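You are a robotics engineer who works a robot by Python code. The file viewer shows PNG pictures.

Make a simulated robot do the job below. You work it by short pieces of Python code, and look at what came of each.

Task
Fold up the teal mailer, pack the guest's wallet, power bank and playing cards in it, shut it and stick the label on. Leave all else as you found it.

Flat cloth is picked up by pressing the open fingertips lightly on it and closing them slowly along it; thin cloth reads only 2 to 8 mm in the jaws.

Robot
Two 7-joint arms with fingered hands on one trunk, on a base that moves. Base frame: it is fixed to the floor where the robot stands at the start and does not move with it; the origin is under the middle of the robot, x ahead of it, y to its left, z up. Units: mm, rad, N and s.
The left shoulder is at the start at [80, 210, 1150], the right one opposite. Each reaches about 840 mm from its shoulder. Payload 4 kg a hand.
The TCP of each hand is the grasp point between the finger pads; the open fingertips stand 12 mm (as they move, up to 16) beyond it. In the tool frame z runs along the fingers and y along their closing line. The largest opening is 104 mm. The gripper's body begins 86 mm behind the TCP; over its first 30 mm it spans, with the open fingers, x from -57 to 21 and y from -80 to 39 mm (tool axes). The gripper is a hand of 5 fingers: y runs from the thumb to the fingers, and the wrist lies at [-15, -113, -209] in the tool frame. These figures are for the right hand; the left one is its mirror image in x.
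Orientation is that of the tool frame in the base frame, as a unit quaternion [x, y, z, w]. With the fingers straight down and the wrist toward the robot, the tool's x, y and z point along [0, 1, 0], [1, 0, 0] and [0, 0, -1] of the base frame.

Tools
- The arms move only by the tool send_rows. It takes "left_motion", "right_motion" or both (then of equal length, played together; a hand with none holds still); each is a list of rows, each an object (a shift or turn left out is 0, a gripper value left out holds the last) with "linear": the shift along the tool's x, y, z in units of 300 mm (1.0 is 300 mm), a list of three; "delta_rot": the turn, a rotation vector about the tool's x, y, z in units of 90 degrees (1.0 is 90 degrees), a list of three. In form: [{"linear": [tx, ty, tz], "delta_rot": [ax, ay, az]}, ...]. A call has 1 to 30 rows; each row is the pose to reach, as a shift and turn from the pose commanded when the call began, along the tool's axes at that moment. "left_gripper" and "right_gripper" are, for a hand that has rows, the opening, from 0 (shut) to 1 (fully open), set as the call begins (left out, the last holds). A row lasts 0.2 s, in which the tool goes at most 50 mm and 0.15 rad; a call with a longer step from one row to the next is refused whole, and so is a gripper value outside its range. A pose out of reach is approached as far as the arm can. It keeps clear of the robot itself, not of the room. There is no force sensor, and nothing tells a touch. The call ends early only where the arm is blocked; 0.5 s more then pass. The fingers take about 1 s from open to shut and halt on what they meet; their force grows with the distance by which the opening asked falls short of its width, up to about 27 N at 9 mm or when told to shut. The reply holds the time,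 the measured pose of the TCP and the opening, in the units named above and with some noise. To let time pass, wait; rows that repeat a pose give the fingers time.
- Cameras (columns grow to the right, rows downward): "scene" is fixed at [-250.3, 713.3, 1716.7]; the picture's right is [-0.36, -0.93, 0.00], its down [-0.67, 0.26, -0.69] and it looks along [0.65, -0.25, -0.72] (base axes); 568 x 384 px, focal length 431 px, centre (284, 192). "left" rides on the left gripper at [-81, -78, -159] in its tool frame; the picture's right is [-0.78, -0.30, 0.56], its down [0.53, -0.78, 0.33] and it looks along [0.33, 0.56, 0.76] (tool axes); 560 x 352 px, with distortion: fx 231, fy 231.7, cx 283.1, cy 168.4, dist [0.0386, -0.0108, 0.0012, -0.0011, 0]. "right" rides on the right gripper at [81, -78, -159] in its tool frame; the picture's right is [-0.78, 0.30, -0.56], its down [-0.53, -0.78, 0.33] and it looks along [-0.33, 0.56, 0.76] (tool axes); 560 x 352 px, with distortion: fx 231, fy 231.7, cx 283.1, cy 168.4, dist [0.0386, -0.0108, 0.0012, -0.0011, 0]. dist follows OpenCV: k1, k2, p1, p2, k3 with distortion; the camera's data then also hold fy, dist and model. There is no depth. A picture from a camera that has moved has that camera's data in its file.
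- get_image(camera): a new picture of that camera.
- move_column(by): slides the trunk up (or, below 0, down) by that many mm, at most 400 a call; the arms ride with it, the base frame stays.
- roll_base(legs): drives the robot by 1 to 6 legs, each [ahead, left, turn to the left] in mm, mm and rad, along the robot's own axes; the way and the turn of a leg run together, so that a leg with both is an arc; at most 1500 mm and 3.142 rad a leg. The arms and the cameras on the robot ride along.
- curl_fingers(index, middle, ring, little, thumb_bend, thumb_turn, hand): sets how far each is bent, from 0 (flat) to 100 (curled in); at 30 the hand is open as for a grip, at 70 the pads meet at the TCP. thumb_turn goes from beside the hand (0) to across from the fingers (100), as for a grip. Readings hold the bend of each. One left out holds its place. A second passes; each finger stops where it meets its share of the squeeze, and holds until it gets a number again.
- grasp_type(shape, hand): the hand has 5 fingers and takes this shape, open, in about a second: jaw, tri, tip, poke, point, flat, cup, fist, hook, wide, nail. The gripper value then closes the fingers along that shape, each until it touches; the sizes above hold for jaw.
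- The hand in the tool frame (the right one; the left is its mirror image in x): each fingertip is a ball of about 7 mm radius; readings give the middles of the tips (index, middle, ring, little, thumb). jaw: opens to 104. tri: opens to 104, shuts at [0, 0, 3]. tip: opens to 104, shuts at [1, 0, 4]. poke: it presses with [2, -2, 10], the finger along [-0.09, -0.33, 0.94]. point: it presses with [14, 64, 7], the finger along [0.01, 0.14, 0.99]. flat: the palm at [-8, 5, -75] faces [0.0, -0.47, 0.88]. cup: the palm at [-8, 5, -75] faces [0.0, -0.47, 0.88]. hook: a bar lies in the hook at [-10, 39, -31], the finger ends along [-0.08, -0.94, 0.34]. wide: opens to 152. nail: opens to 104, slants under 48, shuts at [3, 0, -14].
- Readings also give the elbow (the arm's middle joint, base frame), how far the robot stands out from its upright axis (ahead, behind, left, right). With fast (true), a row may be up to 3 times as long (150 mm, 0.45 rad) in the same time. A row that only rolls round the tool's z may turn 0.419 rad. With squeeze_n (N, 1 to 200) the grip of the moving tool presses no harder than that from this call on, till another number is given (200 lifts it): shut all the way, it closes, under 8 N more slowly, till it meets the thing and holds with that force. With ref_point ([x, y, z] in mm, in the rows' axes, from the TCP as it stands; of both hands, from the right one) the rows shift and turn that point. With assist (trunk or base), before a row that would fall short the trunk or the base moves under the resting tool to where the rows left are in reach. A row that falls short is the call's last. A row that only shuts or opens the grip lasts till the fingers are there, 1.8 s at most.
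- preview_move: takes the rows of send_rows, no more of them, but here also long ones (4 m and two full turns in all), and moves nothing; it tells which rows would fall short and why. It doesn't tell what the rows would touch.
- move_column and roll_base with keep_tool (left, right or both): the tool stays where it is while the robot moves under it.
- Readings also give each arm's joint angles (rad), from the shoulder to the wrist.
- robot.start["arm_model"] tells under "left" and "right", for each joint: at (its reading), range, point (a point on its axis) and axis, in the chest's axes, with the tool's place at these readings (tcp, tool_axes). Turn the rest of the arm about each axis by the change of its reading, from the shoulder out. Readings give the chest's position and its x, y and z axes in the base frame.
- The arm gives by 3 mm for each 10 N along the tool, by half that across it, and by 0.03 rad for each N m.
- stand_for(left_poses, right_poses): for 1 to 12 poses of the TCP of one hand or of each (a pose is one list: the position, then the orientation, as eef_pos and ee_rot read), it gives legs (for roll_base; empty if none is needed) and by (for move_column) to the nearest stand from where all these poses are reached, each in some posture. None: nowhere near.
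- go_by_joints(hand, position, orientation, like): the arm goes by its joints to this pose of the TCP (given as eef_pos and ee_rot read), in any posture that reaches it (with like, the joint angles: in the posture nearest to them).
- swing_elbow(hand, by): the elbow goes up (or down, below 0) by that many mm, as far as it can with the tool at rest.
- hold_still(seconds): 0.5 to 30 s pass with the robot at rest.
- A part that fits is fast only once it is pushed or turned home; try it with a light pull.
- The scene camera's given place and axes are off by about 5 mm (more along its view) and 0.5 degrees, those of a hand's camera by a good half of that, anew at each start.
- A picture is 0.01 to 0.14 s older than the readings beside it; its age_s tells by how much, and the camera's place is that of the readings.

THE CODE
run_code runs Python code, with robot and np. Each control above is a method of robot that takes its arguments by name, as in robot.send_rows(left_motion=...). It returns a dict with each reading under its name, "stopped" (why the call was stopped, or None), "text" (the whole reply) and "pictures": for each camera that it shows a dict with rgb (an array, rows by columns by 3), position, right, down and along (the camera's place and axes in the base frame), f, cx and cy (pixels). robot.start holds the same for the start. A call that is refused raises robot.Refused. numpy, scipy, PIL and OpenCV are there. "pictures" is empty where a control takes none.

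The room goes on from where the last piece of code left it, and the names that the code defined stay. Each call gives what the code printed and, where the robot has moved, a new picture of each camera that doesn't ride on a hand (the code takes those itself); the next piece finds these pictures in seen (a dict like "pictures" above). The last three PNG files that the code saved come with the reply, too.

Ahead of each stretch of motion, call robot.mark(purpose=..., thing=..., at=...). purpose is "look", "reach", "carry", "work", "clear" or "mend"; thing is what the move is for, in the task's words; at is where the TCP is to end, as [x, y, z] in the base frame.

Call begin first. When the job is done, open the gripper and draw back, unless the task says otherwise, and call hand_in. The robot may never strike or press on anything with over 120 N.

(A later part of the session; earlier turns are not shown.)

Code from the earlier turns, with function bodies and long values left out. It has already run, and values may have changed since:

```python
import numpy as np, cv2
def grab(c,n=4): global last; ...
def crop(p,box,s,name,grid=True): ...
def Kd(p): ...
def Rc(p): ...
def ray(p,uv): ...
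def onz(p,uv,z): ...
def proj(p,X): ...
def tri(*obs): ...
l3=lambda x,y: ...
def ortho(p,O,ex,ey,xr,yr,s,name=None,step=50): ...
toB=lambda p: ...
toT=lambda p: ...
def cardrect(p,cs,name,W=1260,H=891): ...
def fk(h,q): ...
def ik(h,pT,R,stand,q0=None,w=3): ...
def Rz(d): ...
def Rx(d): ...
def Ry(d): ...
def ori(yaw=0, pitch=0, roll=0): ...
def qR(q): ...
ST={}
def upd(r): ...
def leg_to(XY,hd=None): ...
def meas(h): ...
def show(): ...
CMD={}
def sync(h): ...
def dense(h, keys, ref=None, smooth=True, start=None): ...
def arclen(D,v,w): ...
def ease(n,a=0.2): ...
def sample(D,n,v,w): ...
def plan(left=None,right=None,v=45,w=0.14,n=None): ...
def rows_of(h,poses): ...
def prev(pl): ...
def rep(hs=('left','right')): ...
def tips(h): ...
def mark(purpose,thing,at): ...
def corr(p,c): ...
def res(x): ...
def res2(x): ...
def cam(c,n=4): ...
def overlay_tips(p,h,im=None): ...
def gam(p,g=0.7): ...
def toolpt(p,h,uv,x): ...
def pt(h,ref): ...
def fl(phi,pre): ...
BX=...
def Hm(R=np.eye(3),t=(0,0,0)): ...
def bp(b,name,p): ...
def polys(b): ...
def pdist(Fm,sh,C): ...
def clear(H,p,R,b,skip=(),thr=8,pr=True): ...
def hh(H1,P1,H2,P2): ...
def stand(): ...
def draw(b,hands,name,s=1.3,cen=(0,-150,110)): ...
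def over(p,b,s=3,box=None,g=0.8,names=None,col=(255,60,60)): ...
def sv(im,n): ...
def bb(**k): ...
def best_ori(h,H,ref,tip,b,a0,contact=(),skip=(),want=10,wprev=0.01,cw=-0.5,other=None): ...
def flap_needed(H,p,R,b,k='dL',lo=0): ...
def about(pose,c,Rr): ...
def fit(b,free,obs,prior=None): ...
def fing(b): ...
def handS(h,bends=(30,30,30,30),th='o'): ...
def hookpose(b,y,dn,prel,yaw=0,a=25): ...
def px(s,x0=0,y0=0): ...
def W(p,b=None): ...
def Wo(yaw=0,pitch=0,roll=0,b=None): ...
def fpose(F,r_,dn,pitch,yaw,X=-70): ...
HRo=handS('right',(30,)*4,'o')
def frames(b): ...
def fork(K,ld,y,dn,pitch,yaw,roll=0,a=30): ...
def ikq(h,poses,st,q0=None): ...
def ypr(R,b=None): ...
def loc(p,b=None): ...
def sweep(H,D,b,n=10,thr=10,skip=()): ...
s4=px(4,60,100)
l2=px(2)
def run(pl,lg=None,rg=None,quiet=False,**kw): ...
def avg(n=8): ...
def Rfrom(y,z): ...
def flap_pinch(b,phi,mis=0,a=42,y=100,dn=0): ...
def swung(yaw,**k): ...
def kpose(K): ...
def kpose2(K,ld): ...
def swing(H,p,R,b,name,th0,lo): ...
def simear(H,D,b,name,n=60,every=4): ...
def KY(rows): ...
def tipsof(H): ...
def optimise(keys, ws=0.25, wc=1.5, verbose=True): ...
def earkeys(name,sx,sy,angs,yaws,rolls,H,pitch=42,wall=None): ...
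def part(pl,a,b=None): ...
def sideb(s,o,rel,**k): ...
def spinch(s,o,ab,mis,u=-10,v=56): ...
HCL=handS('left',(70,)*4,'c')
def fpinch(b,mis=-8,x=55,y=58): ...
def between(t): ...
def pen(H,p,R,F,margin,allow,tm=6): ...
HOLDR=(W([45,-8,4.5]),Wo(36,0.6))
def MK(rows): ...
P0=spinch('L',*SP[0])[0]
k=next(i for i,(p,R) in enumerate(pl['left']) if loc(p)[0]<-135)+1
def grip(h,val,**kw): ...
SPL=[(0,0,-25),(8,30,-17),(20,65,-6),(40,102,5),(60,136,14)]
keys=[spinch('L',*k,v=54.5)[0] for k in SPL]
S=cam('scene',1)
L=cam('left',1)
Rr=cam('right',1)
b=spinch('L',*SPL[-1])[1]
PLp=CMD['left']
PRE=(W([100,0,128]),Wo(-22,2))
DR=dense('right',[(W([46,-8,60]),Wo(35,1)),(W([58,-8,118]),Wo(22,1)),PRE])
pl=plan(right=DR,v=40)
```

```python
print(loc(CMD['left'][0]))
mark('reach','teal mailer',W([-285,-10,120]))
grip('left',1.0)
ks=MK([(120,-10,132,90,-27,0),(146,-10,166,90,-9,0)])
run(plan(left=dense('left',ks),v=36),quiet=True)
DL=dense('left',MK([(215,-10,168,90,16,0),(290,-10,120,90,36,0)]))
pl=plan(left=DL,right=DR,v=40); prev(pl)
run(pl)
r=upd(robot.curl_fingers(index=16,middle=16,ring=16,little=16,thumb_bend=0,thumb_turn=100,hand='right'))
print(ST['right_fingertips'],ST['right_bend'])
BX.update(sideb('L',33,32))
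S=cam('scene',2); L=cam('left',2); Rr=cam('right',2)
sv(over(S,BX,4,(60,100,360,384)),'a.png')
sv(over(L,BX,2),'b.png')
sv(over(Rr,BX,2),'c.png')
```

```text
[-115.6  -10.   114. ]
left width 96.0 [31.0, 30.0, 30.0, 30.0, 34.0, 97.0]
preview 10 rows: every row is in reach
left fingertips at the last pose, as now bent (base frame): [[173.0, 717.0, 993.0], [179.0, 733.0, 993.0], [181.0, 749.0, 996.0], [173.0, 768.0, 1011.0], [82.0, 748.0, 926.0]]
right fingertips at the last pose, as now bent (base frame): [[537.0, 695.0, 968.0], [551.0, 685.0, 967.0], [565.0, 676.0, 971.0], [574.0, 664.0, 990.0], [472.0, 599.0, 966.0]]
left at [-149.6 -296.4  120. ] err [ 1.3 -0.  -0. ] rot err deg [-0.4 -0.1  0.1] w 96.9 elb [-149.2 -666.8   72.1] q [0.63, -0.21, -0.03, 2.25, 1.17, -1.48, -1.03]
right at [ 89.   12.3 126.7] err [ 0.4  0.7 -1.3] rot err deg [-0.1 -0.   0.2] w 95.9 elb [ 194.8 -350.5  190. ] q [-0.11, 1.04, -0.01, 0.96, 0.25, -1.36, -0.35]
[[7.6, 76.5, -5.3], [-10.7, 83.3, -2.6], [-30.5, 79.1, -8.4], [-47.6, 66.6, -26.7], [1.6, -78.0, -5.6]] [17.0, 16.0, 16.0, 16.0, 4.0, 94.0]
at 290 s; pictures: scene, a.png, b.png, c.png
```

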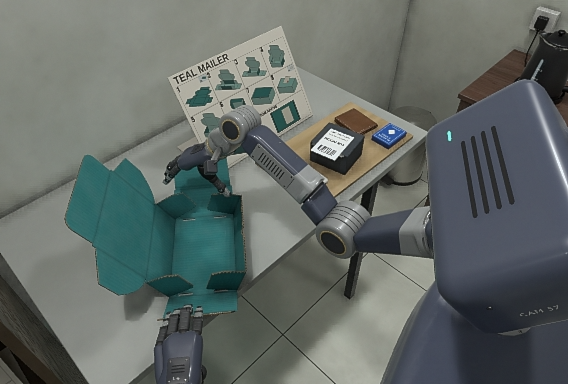

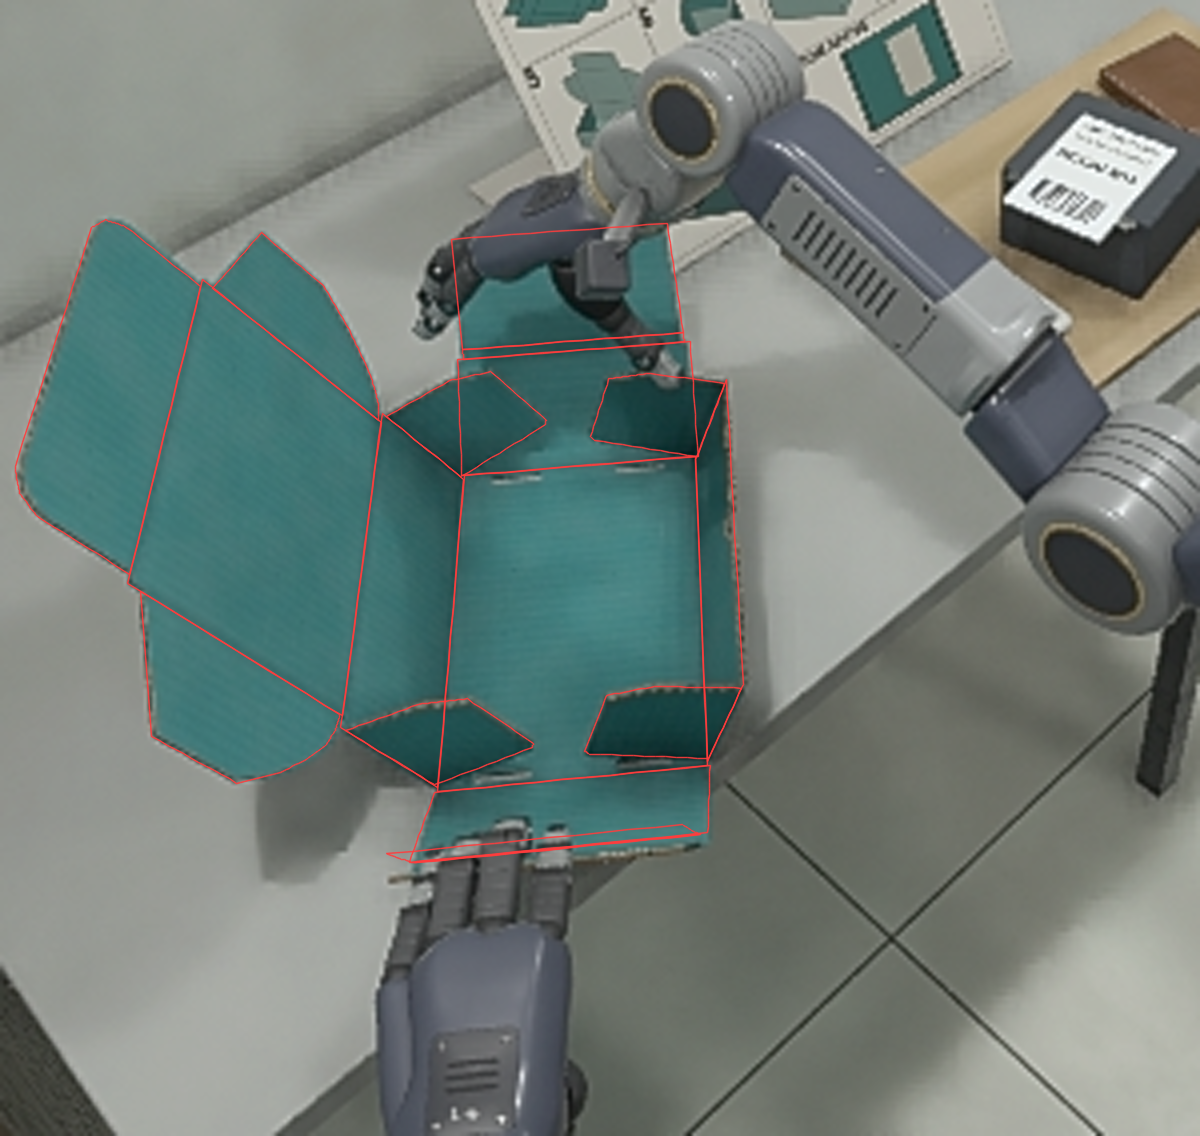

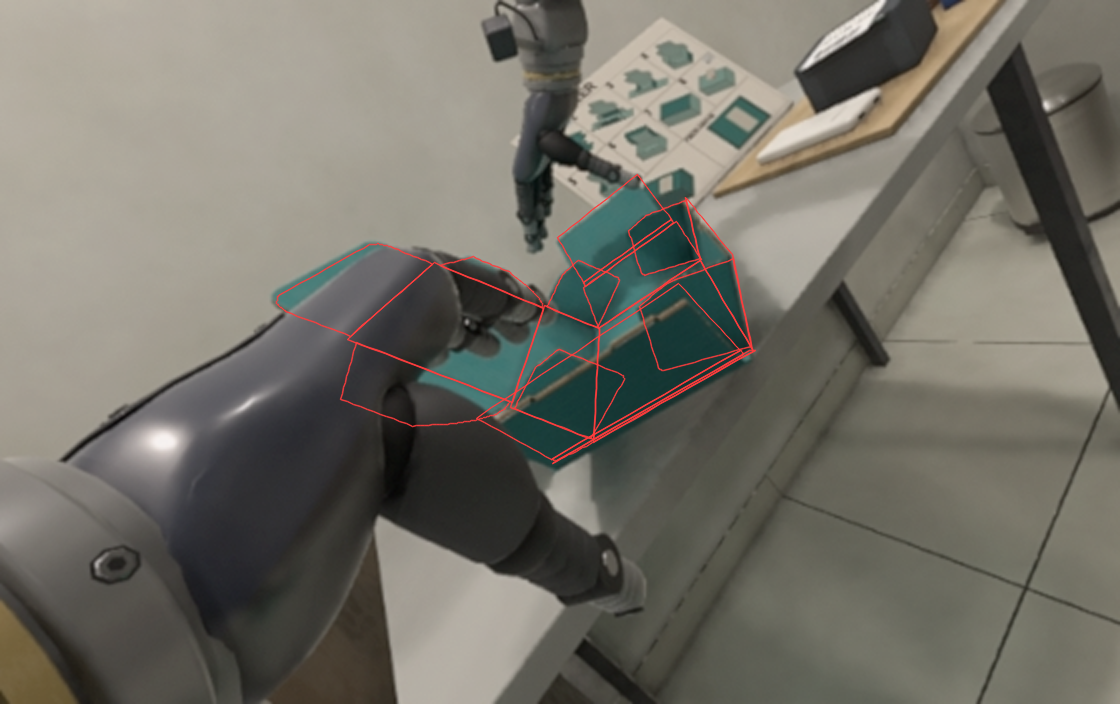

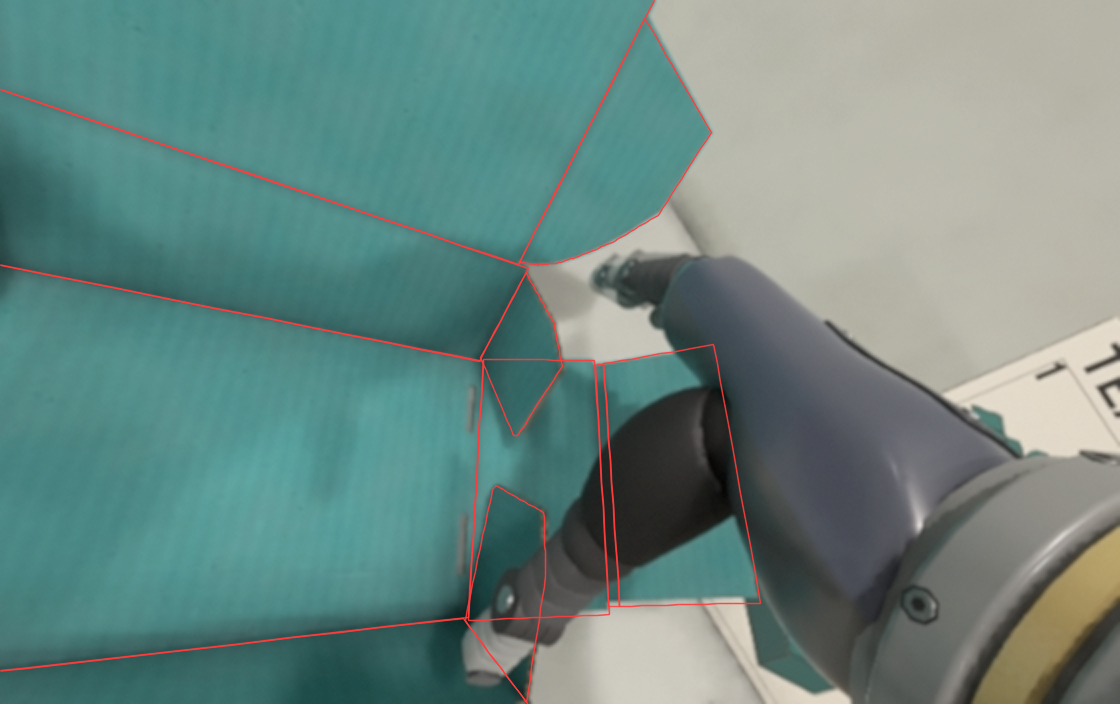

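```python
obs=[(Rr,'eKR',(72,62),l2(563,366)),(Rr,'eKR',(48,73),l2(555,322)),(Rr,'eKR',(71,4),l2(516,436)),(Rr,'K',(107.5,79),l2(521,264)),(Rr,'dR',(70,117),l2(712,132)),(S,'eKR',(71,4),s4(545,424)),(S,'eKR',(72,62),s4(491,372)),
(S,'iL',(70.5,77),s4(389,881)),(S,'iL',(-70.5,77),s4(699,848)),(L,'iL',(-70.5,77),l2(688,301)),(S,'oL',(-78,79.5),s4(709,843))]
b=fit(BX,['K','eKR','oL','sL'],obs); BX.update(b)
crop(gam(Rr,0.7),(230,110,340,230),7,'a.png')
MT=np.array([-10.7,83.3,-2.6])
def eartop(K,u,off=7.0): return bp(bb(K=K),'eKR',(u,75.5-2.5*u/48+off,0))
ks=[(eartop(BX['K'],38,22),Wo(-13,-2)),(eartop(BX['K'],38,9),Wo(-12,-2))]+[(eartop(K,u,6.3),Wo(-12,-2)) for K,u in ((64,38),(72,39.5),(80,41),(88.5,42))]
for k in ks: print(loc(k[0]),loc(k[0]-k[1]@MT+k[1]@[1.6,-80,-7]))
prev(plan(right=dense('right',ks,ref=MT),v=20))
```

```text
{'K': 61.0, 'eKR': 81.4, 'oL': 29.0, 'sL': 23.6} rms 0.9
[120.7  90.  103.3] [ 72.  -66.1 113.4]
[120.7  83.7  91.9] [ 74.7 -73.3 102. ]
[120.7  77.7  89.7] [ 74.7 -79.2  99.8]
[120.9  64.   89.4] [ 75.  -92.9  99.5]
[121.1  50.4  87. ] [  75.2 -106.5   97.1]
[121.3  37.1  82.2] [  75.3 -119.9   92.3]
preview 6 rows: every row is in reach
right fingertips at the last pose, as now bent (base frame): [[517.0, 679.0, 928.0], [537.0, 675.0, 923.0], [552.0, 662.0, 929.0], [562.0, 645.0, 948.0], [452.0, 538.0, 932.0]]
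at 293 s; pictures: scene, a.png
```

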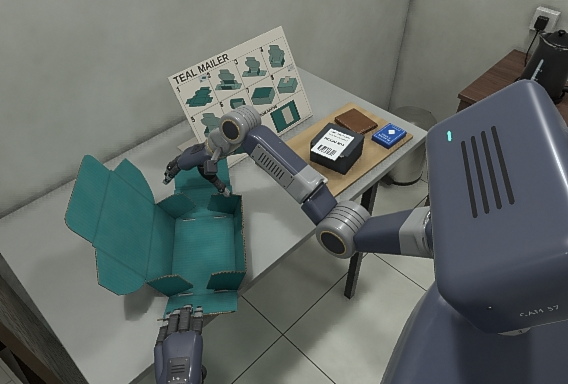

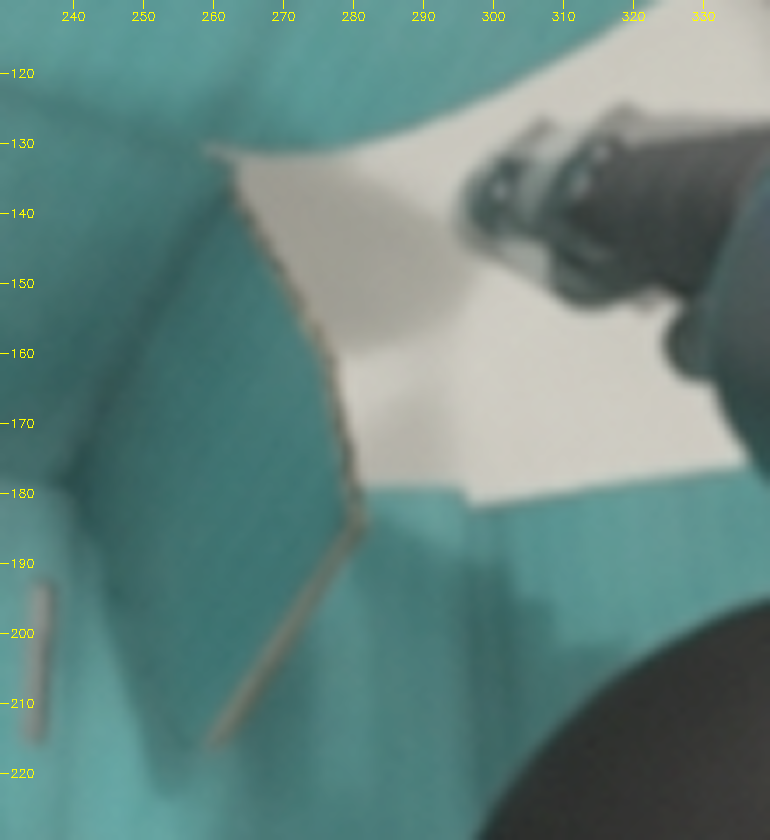

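```python
mark('reach','teal mailer',ks[1][0]-ks[1][1]@MT)
run(plan(right=dense('right',[(eartop(BX['K'],38,17),Wo(-12,-2))],ref=MT),v=20))
print(ST['right_fingertips'],ST['right_bend'],loc(tips('right')))
Rr=cam('right',2); L=cam('left',2); S=cam('scene',2)
sv(over(overlay_tips(Rr,'right'),BX,6,(220,90,360,220)),'a.png')
sv(over(overlay_tips(S,'right'),BX,10,(135,150,235,230)),'b.png')
```

```text
right at [77.1 13.7 96.6] err [-0.6  2.4 -2.6] rot err deg [ 0.1  0.1 -0.1] w 140.7 elb [ 192.7 -342.   202. ] q [-0.11, 1.1, -0.02, 0.77, 0.33, -1.34, -0.53]
[[9.1, 78.4, -7.0], [-10.7, 83.3, -2.6], [-30.5, 79.1, -8.4], [-47.6, 66.6, -26.7], [1.6, -78.0, -5.6]] [15.0, 16.0, 16.0, 16.0, 3.0, 94.0] [[101.8  89.1 101. ]
 [122.2  89.6  96.4]
 [140.7  81.5 102.4]
 [155.   66.3 121.1]
 [ 76.5 -65.4 104.8]]
at 297 s; pictures: scene, a.png, b.png
```

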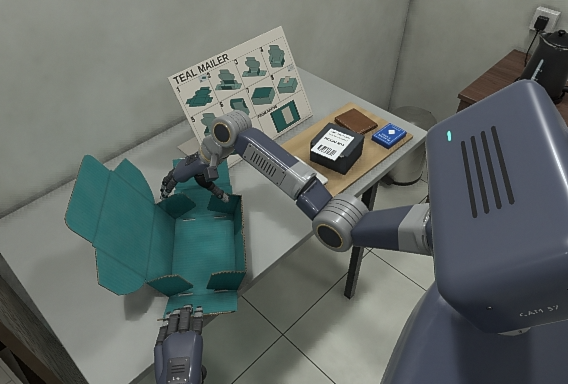

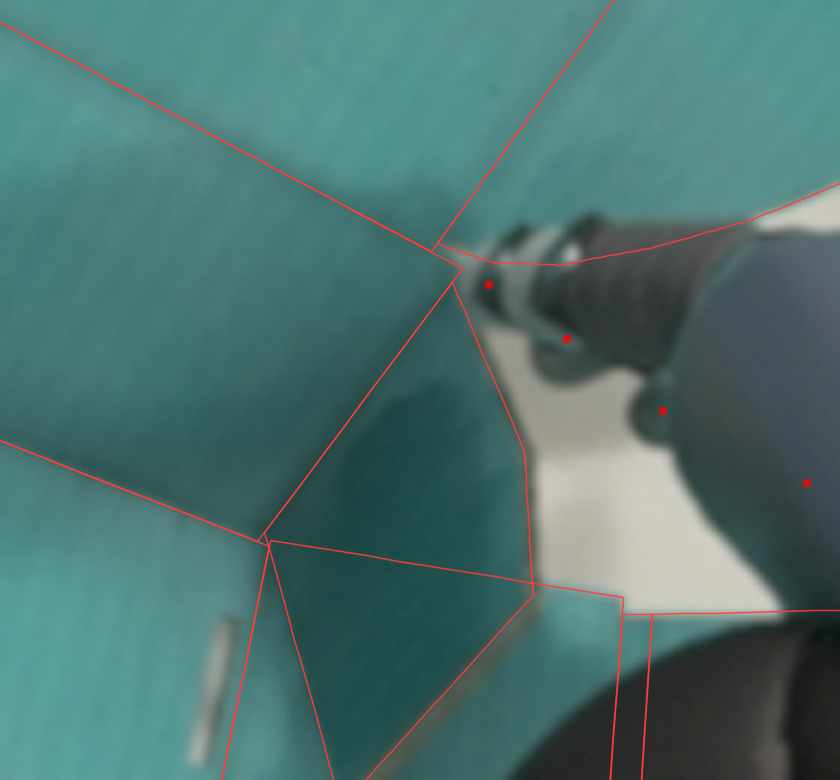

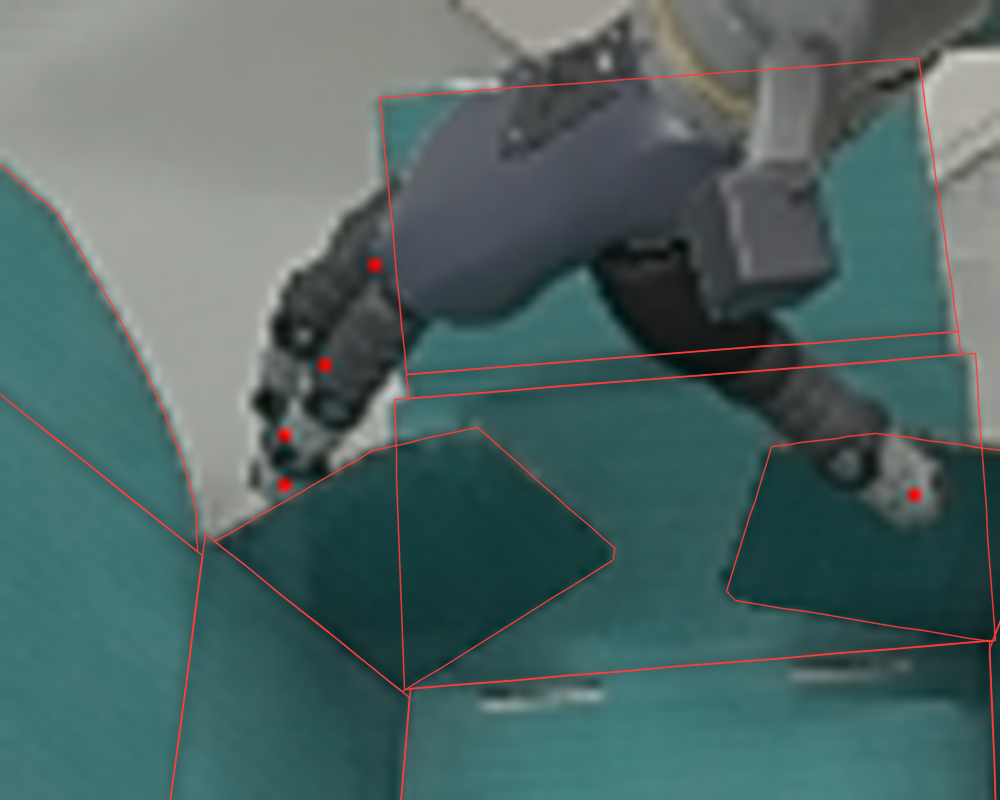

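```python
ks=[(eartop(K,u,7.3)+Rz(BX['yaw'])@[-0.3,0,0],Wo(-12,-2)) for K,u in ((61.5,38),(66,38.5),(72,39.5),(80,41),(88,42))]
mark('work','teal mailer',ks[-1][0]-ks[-1][1]@MT)
run(plan(right=dense('right',ks,ref=MT),v=9))
print(ST['right_fingertips'],ST['right_bend'],loc(tips('right')))
Rr=cam('right',2); L=cam('left',2); S=cam('scene',2)
b=bb(K=87)
sv(over(S,b,4,(60,100,360,384)),'a.png')
sv(over(L,b,2),'b.png')
sv(over(Rr,b,2),'c.png')
```

```text
right at [115.7 -18.9  84.4] err [-0.7  1.1  0.6] rot err deg [ 0.2  0.1 -0.1] w 141.2 elb [ 210.3 -366.3  165.8] q [-0.05, 0.95, -0.01, 1.01, 0.35, -1.44, -0.57]
[[9.1, 78.4, -7.0], [-9.9, 82.4, -1.7], [-30.5, 79.1, -8.4], [-47.6, 66.6, -26.7], [2.2, -77.7, -7.7]] [15.0, 16.0, 16.0, 16.0, 3.0, 94.0] [[ 101.1   38.5   89. ]
 [ 120.5   38.3   83.6]
 [ 140.    31.    90.4]
 [ 154.2   15.7  109.1]
 [  75.3 -115.5   94.5]]
at 304 s; pictures: scene, a.png, b.png, c.png
```

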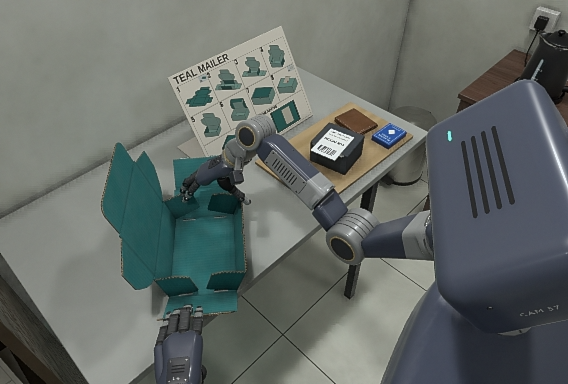

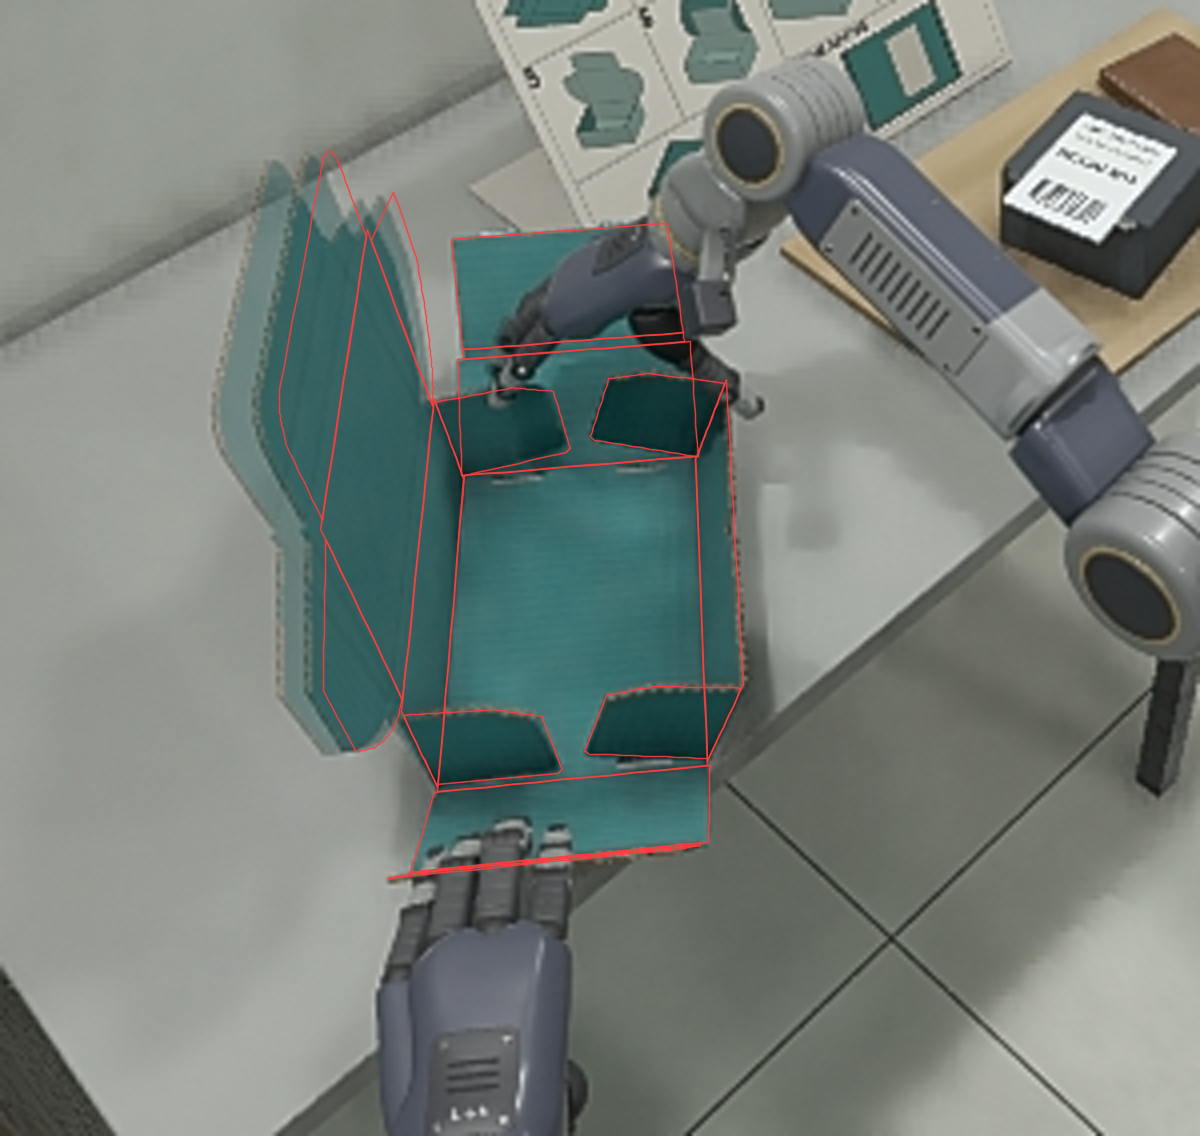

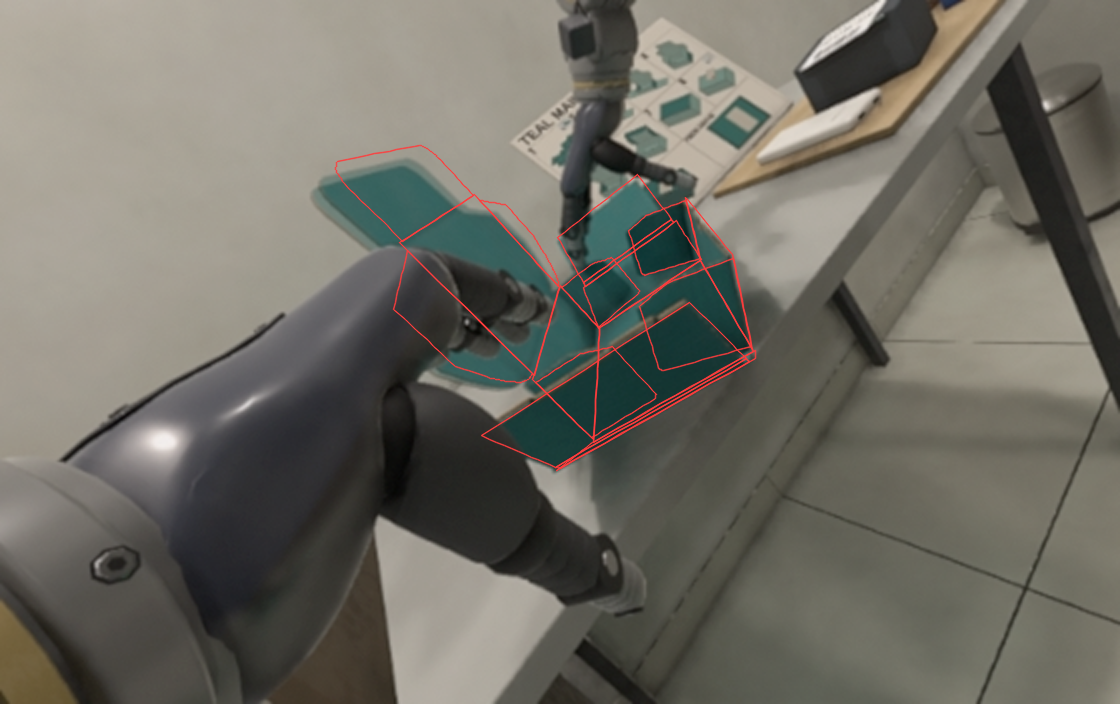

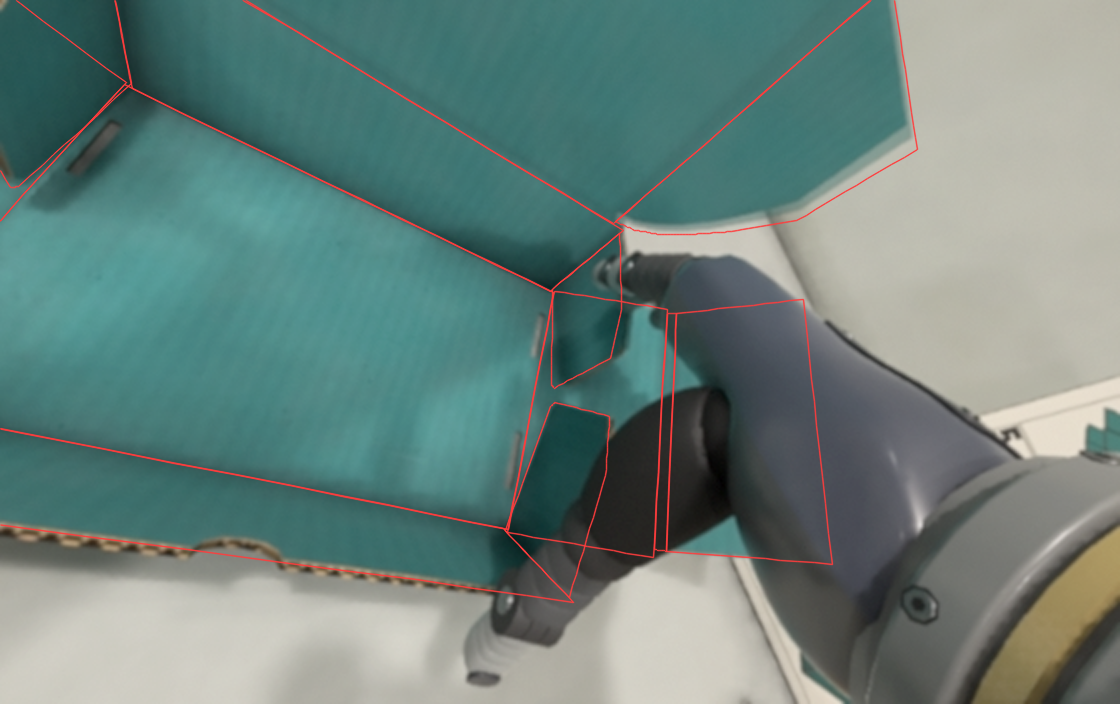

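```python
MT=np.array([-9.9,82.4,-1.7])
t0=CMD['right'][0]+CMD['right'][1]@MT
t1=t0+Rz(BX['yaw'])@[0,-3,-2.2]
run(plan(right=dense('right',[(t1,Wo(-12,8))],ref=MT),v=8,w=0.06))
print(loc(tips('right')))
r=upd(robot.curl_fingers(thumb_bend=40,hand='right'))
print(ST['right_fingertips'],ST['right_bend'],loc(tips('right')))
Rr=cam('right',1); L=cam('left',1); S=cam('scene',1)
b=bb(K=88,F=87)
sv(over(S,b,4,(60,100,360,384)),'a.png')
sv(over(L,b,2),'b.png')
sv(over(Rr,b,2),'c.png')
```

```text
right at [116.4 -20.3  66.8] err [-1.7  0.8 -0.5] rot err deg [ 0.1 -0.  -0.1] w 141.3 elb [ 215.8 -398.   136. ] q [-0.03, 0.8, 0.04, 1.14, 0.44, -1.3, -0.66]
[[ 100.1   35.2   84.7]
 [ 120.9   36.2   81.5]
 [ 138.9   27.4   86.2]
 [ 152.5    9.2  102.6]
 [  74.4 -117.5   63.6]]
[[9.1, 78.4, -7.0], [-11.0, 83.2, -3.1], [-30.5, 79.1, -8.4], [-47.6, 66.6, -26.7], [0.6, -55.6, 2.6]] [15.0, 16.0, 16.0, 16.0, 10.0, 100.0] [[ 99.6  35.4  84.6]
 [120.4  36.4  81.4]
 [138.4  27.7  86.1]
 [152.    9.5 102.5]
 [ 80.6 -94.8  56.4]]
at 310 s; pictures: scene, a.png, b.png, c.png
```

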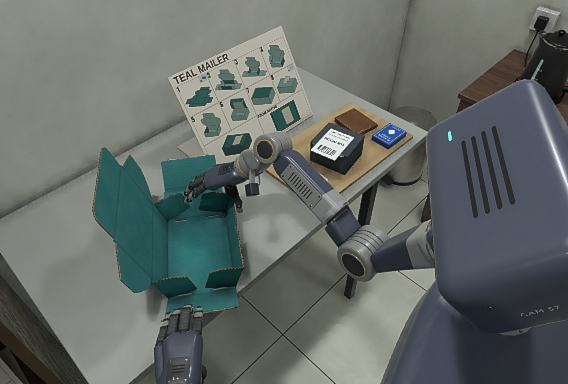

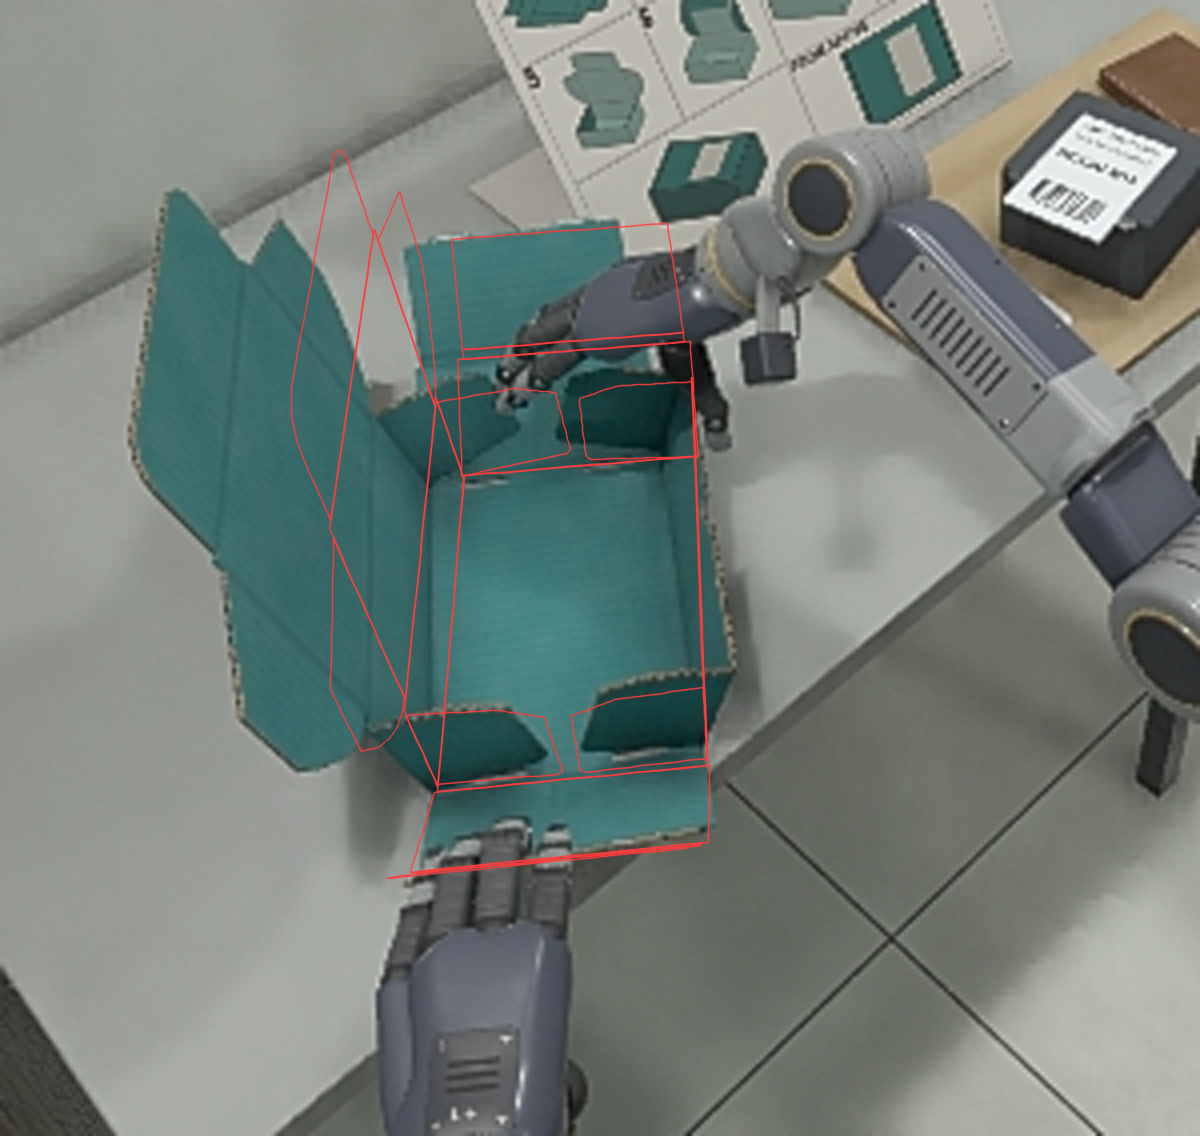

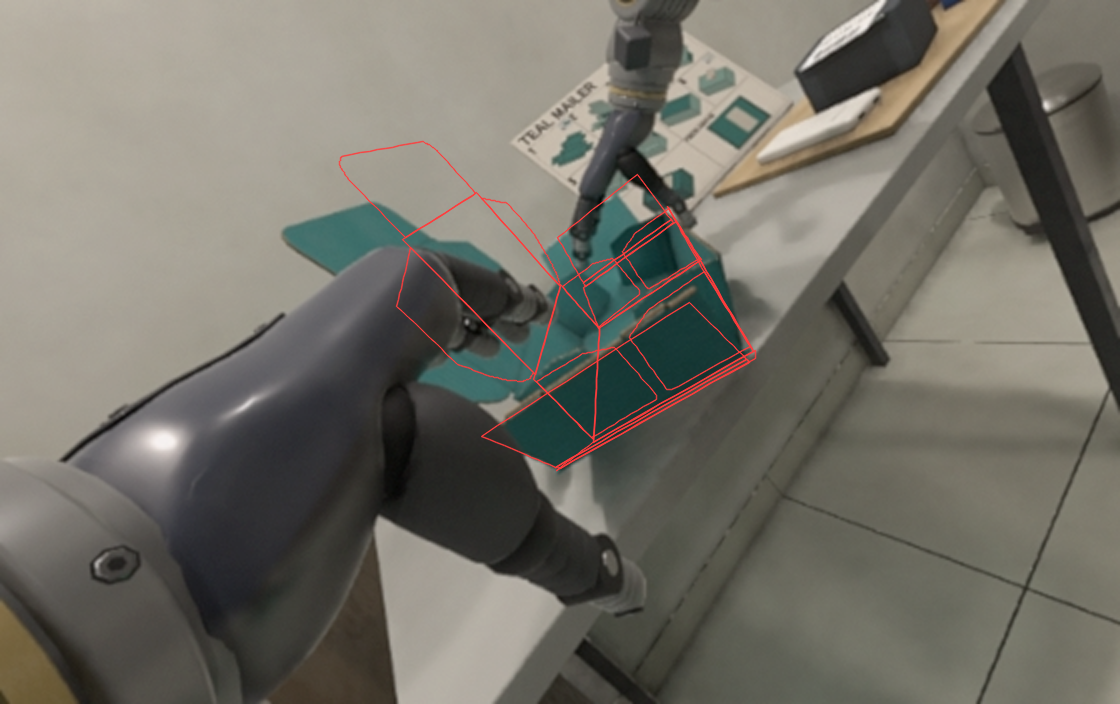

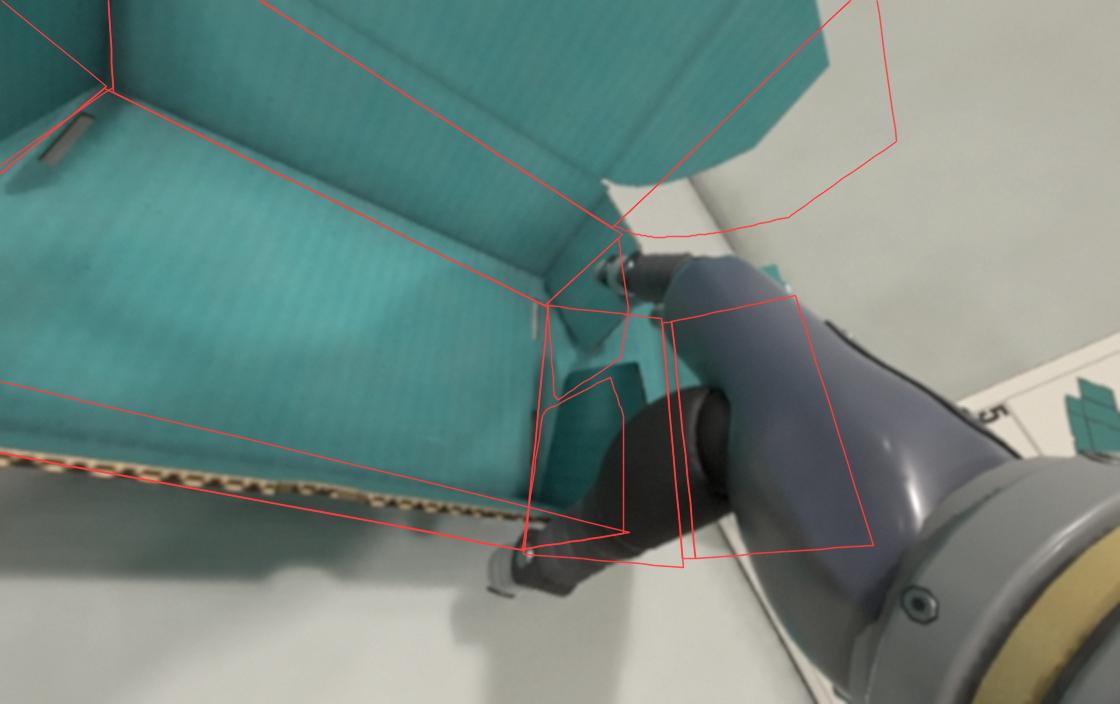

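```python
Rr=cam('right',2); L=cam('left',2); S=cam('scene',3)
sv(over(S,b,6,(90,140,270,330),names=['x']),'a.png')
sv(over(Rr,b,4,(200,60,420,310),names=['x']),'c.png')
```

```text
at 315 s; pictures: a.png, c.png
```

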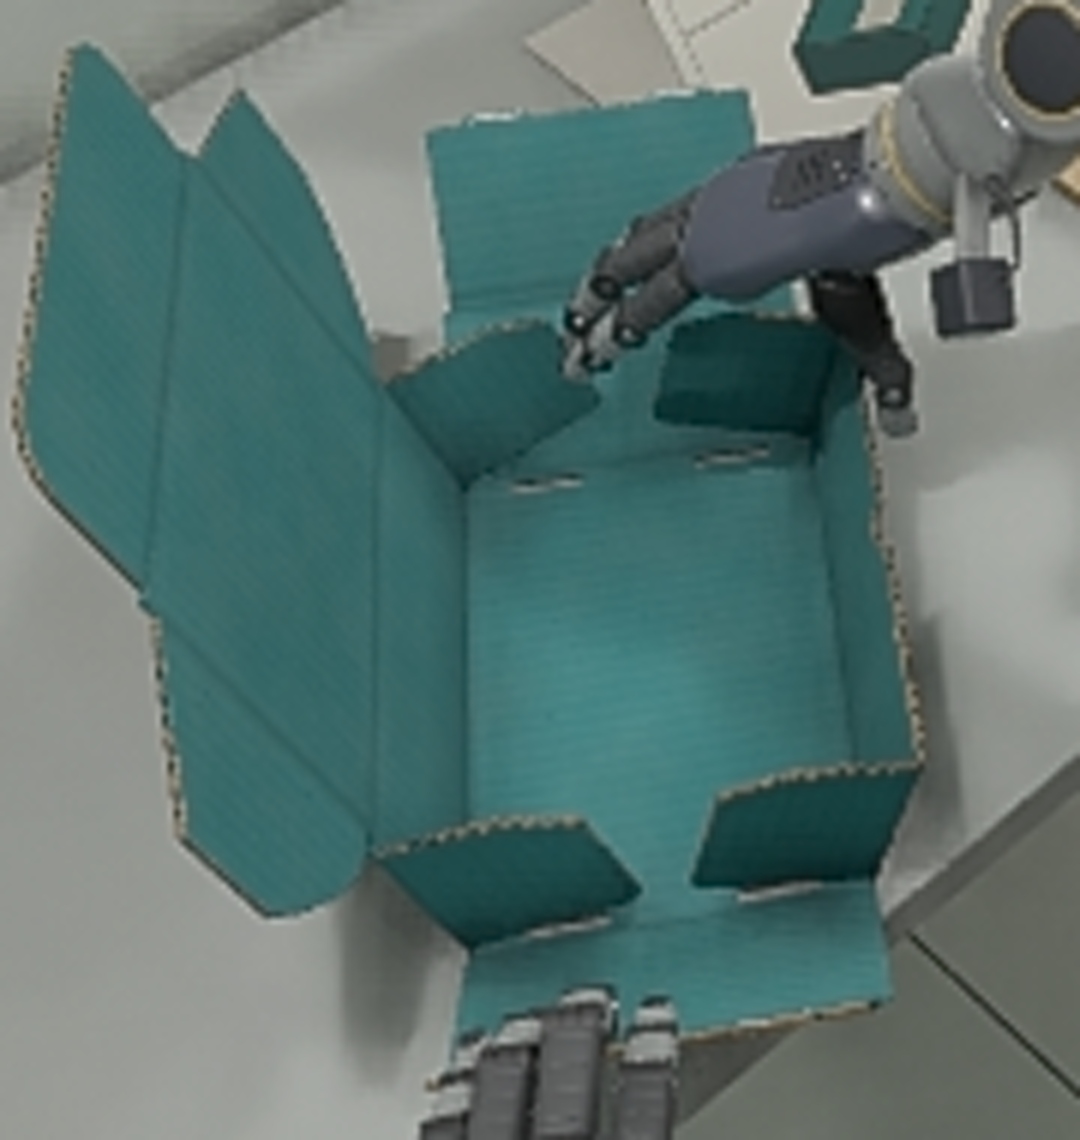

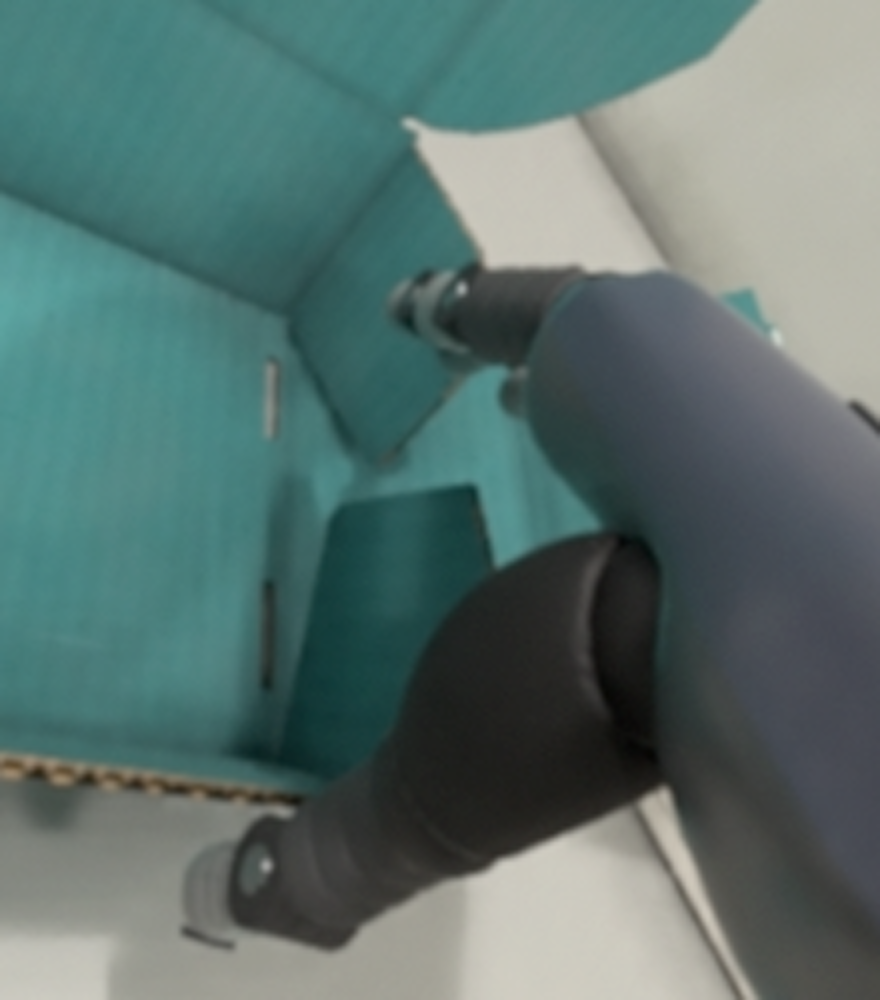

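```python
s6=px(6,90,140); r4=px(4,200,60)
obs=[(S,'floor',(112,41),s6(546,484)),(S,'floor',(112,-41),s6(732,457)),(S,'floor',(-112,41),s6(569,928)),(S,'floor',(-112,-41),s6(780,893)),
(S,'iR',(-70.5,77),s6(427,131)),(S,'iR',(70.5,77),s6(748,91)),(S,'dR',(70,117),s6(241,90)),(S,'dL',(-70,117),s6(178,836)),(S,'lid',(-107.5,149),s6(140,603)),(S,'K',(107.5,79),s6(383,383)),
(S,'F',(115,79),s6(921,766)),(S,'eFL',(72,62),s6(717,797)),(S,'eFL',(71,4),s6(695,883)),(S,'eKL',(-72,62),s6(585,820)),(S,'eKL',(-71,4),s6(641,890)),(S,'eKR',(71,4),s6(600,399)),(S,'eFR',(-71,4),s6(655,415)),(S,'oL',(-78,79.5),s6(889,999)),
(Rr,'floor',(112,41),r4(271,398)),(Rr,'floor',(112,-41),r4(268,635)),(Rr,'K',(107.5,79),r4(404,122)),(Rr,'eFR',(-72,62),r4(476,485)),(Rr,'eKR',(71,4),r4(380,462))]
b=fit(bb(yaw=55,K=70,F=74),['x','y','yaw','K','F','eKR','eFR','eKL','eFL','oL'],obs); BX.update(b)
sv(over(S,b,6,(90,140,270,330)),'a.png')
sv(over(Rr,b,4,(200,60,420,310)),'c.png')
print(loc(tips('right')),loc(tips('left')))
```

```text
{'x': 16.8, 'y': -56.4, 'yaw': 55.4, 'K': 75.0, 'F': 71.7, 'eKR': 70.6, 'eFR': 88.0, 'eKL': 88.6, 'eFL': 86.5, 'oL': 29.1} rms 0.49
[[  99.3   14.7   84.6]
 [ 120.1   14.    81.4]
 [ 137.4    3.8   86.1]
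 [ 149.4  -15.5  102.5]
 [  69.5 -113.5   56.4]] [[-243.7   -7.9  151.7]
 [-240.5    8.   151.1]
 [-242.6   23.9  154.6]
 [-253.5   41.1  168.4]
 [-339.4    4.4   84.4]]
at 315 s; pictures: a.png, c.png
```

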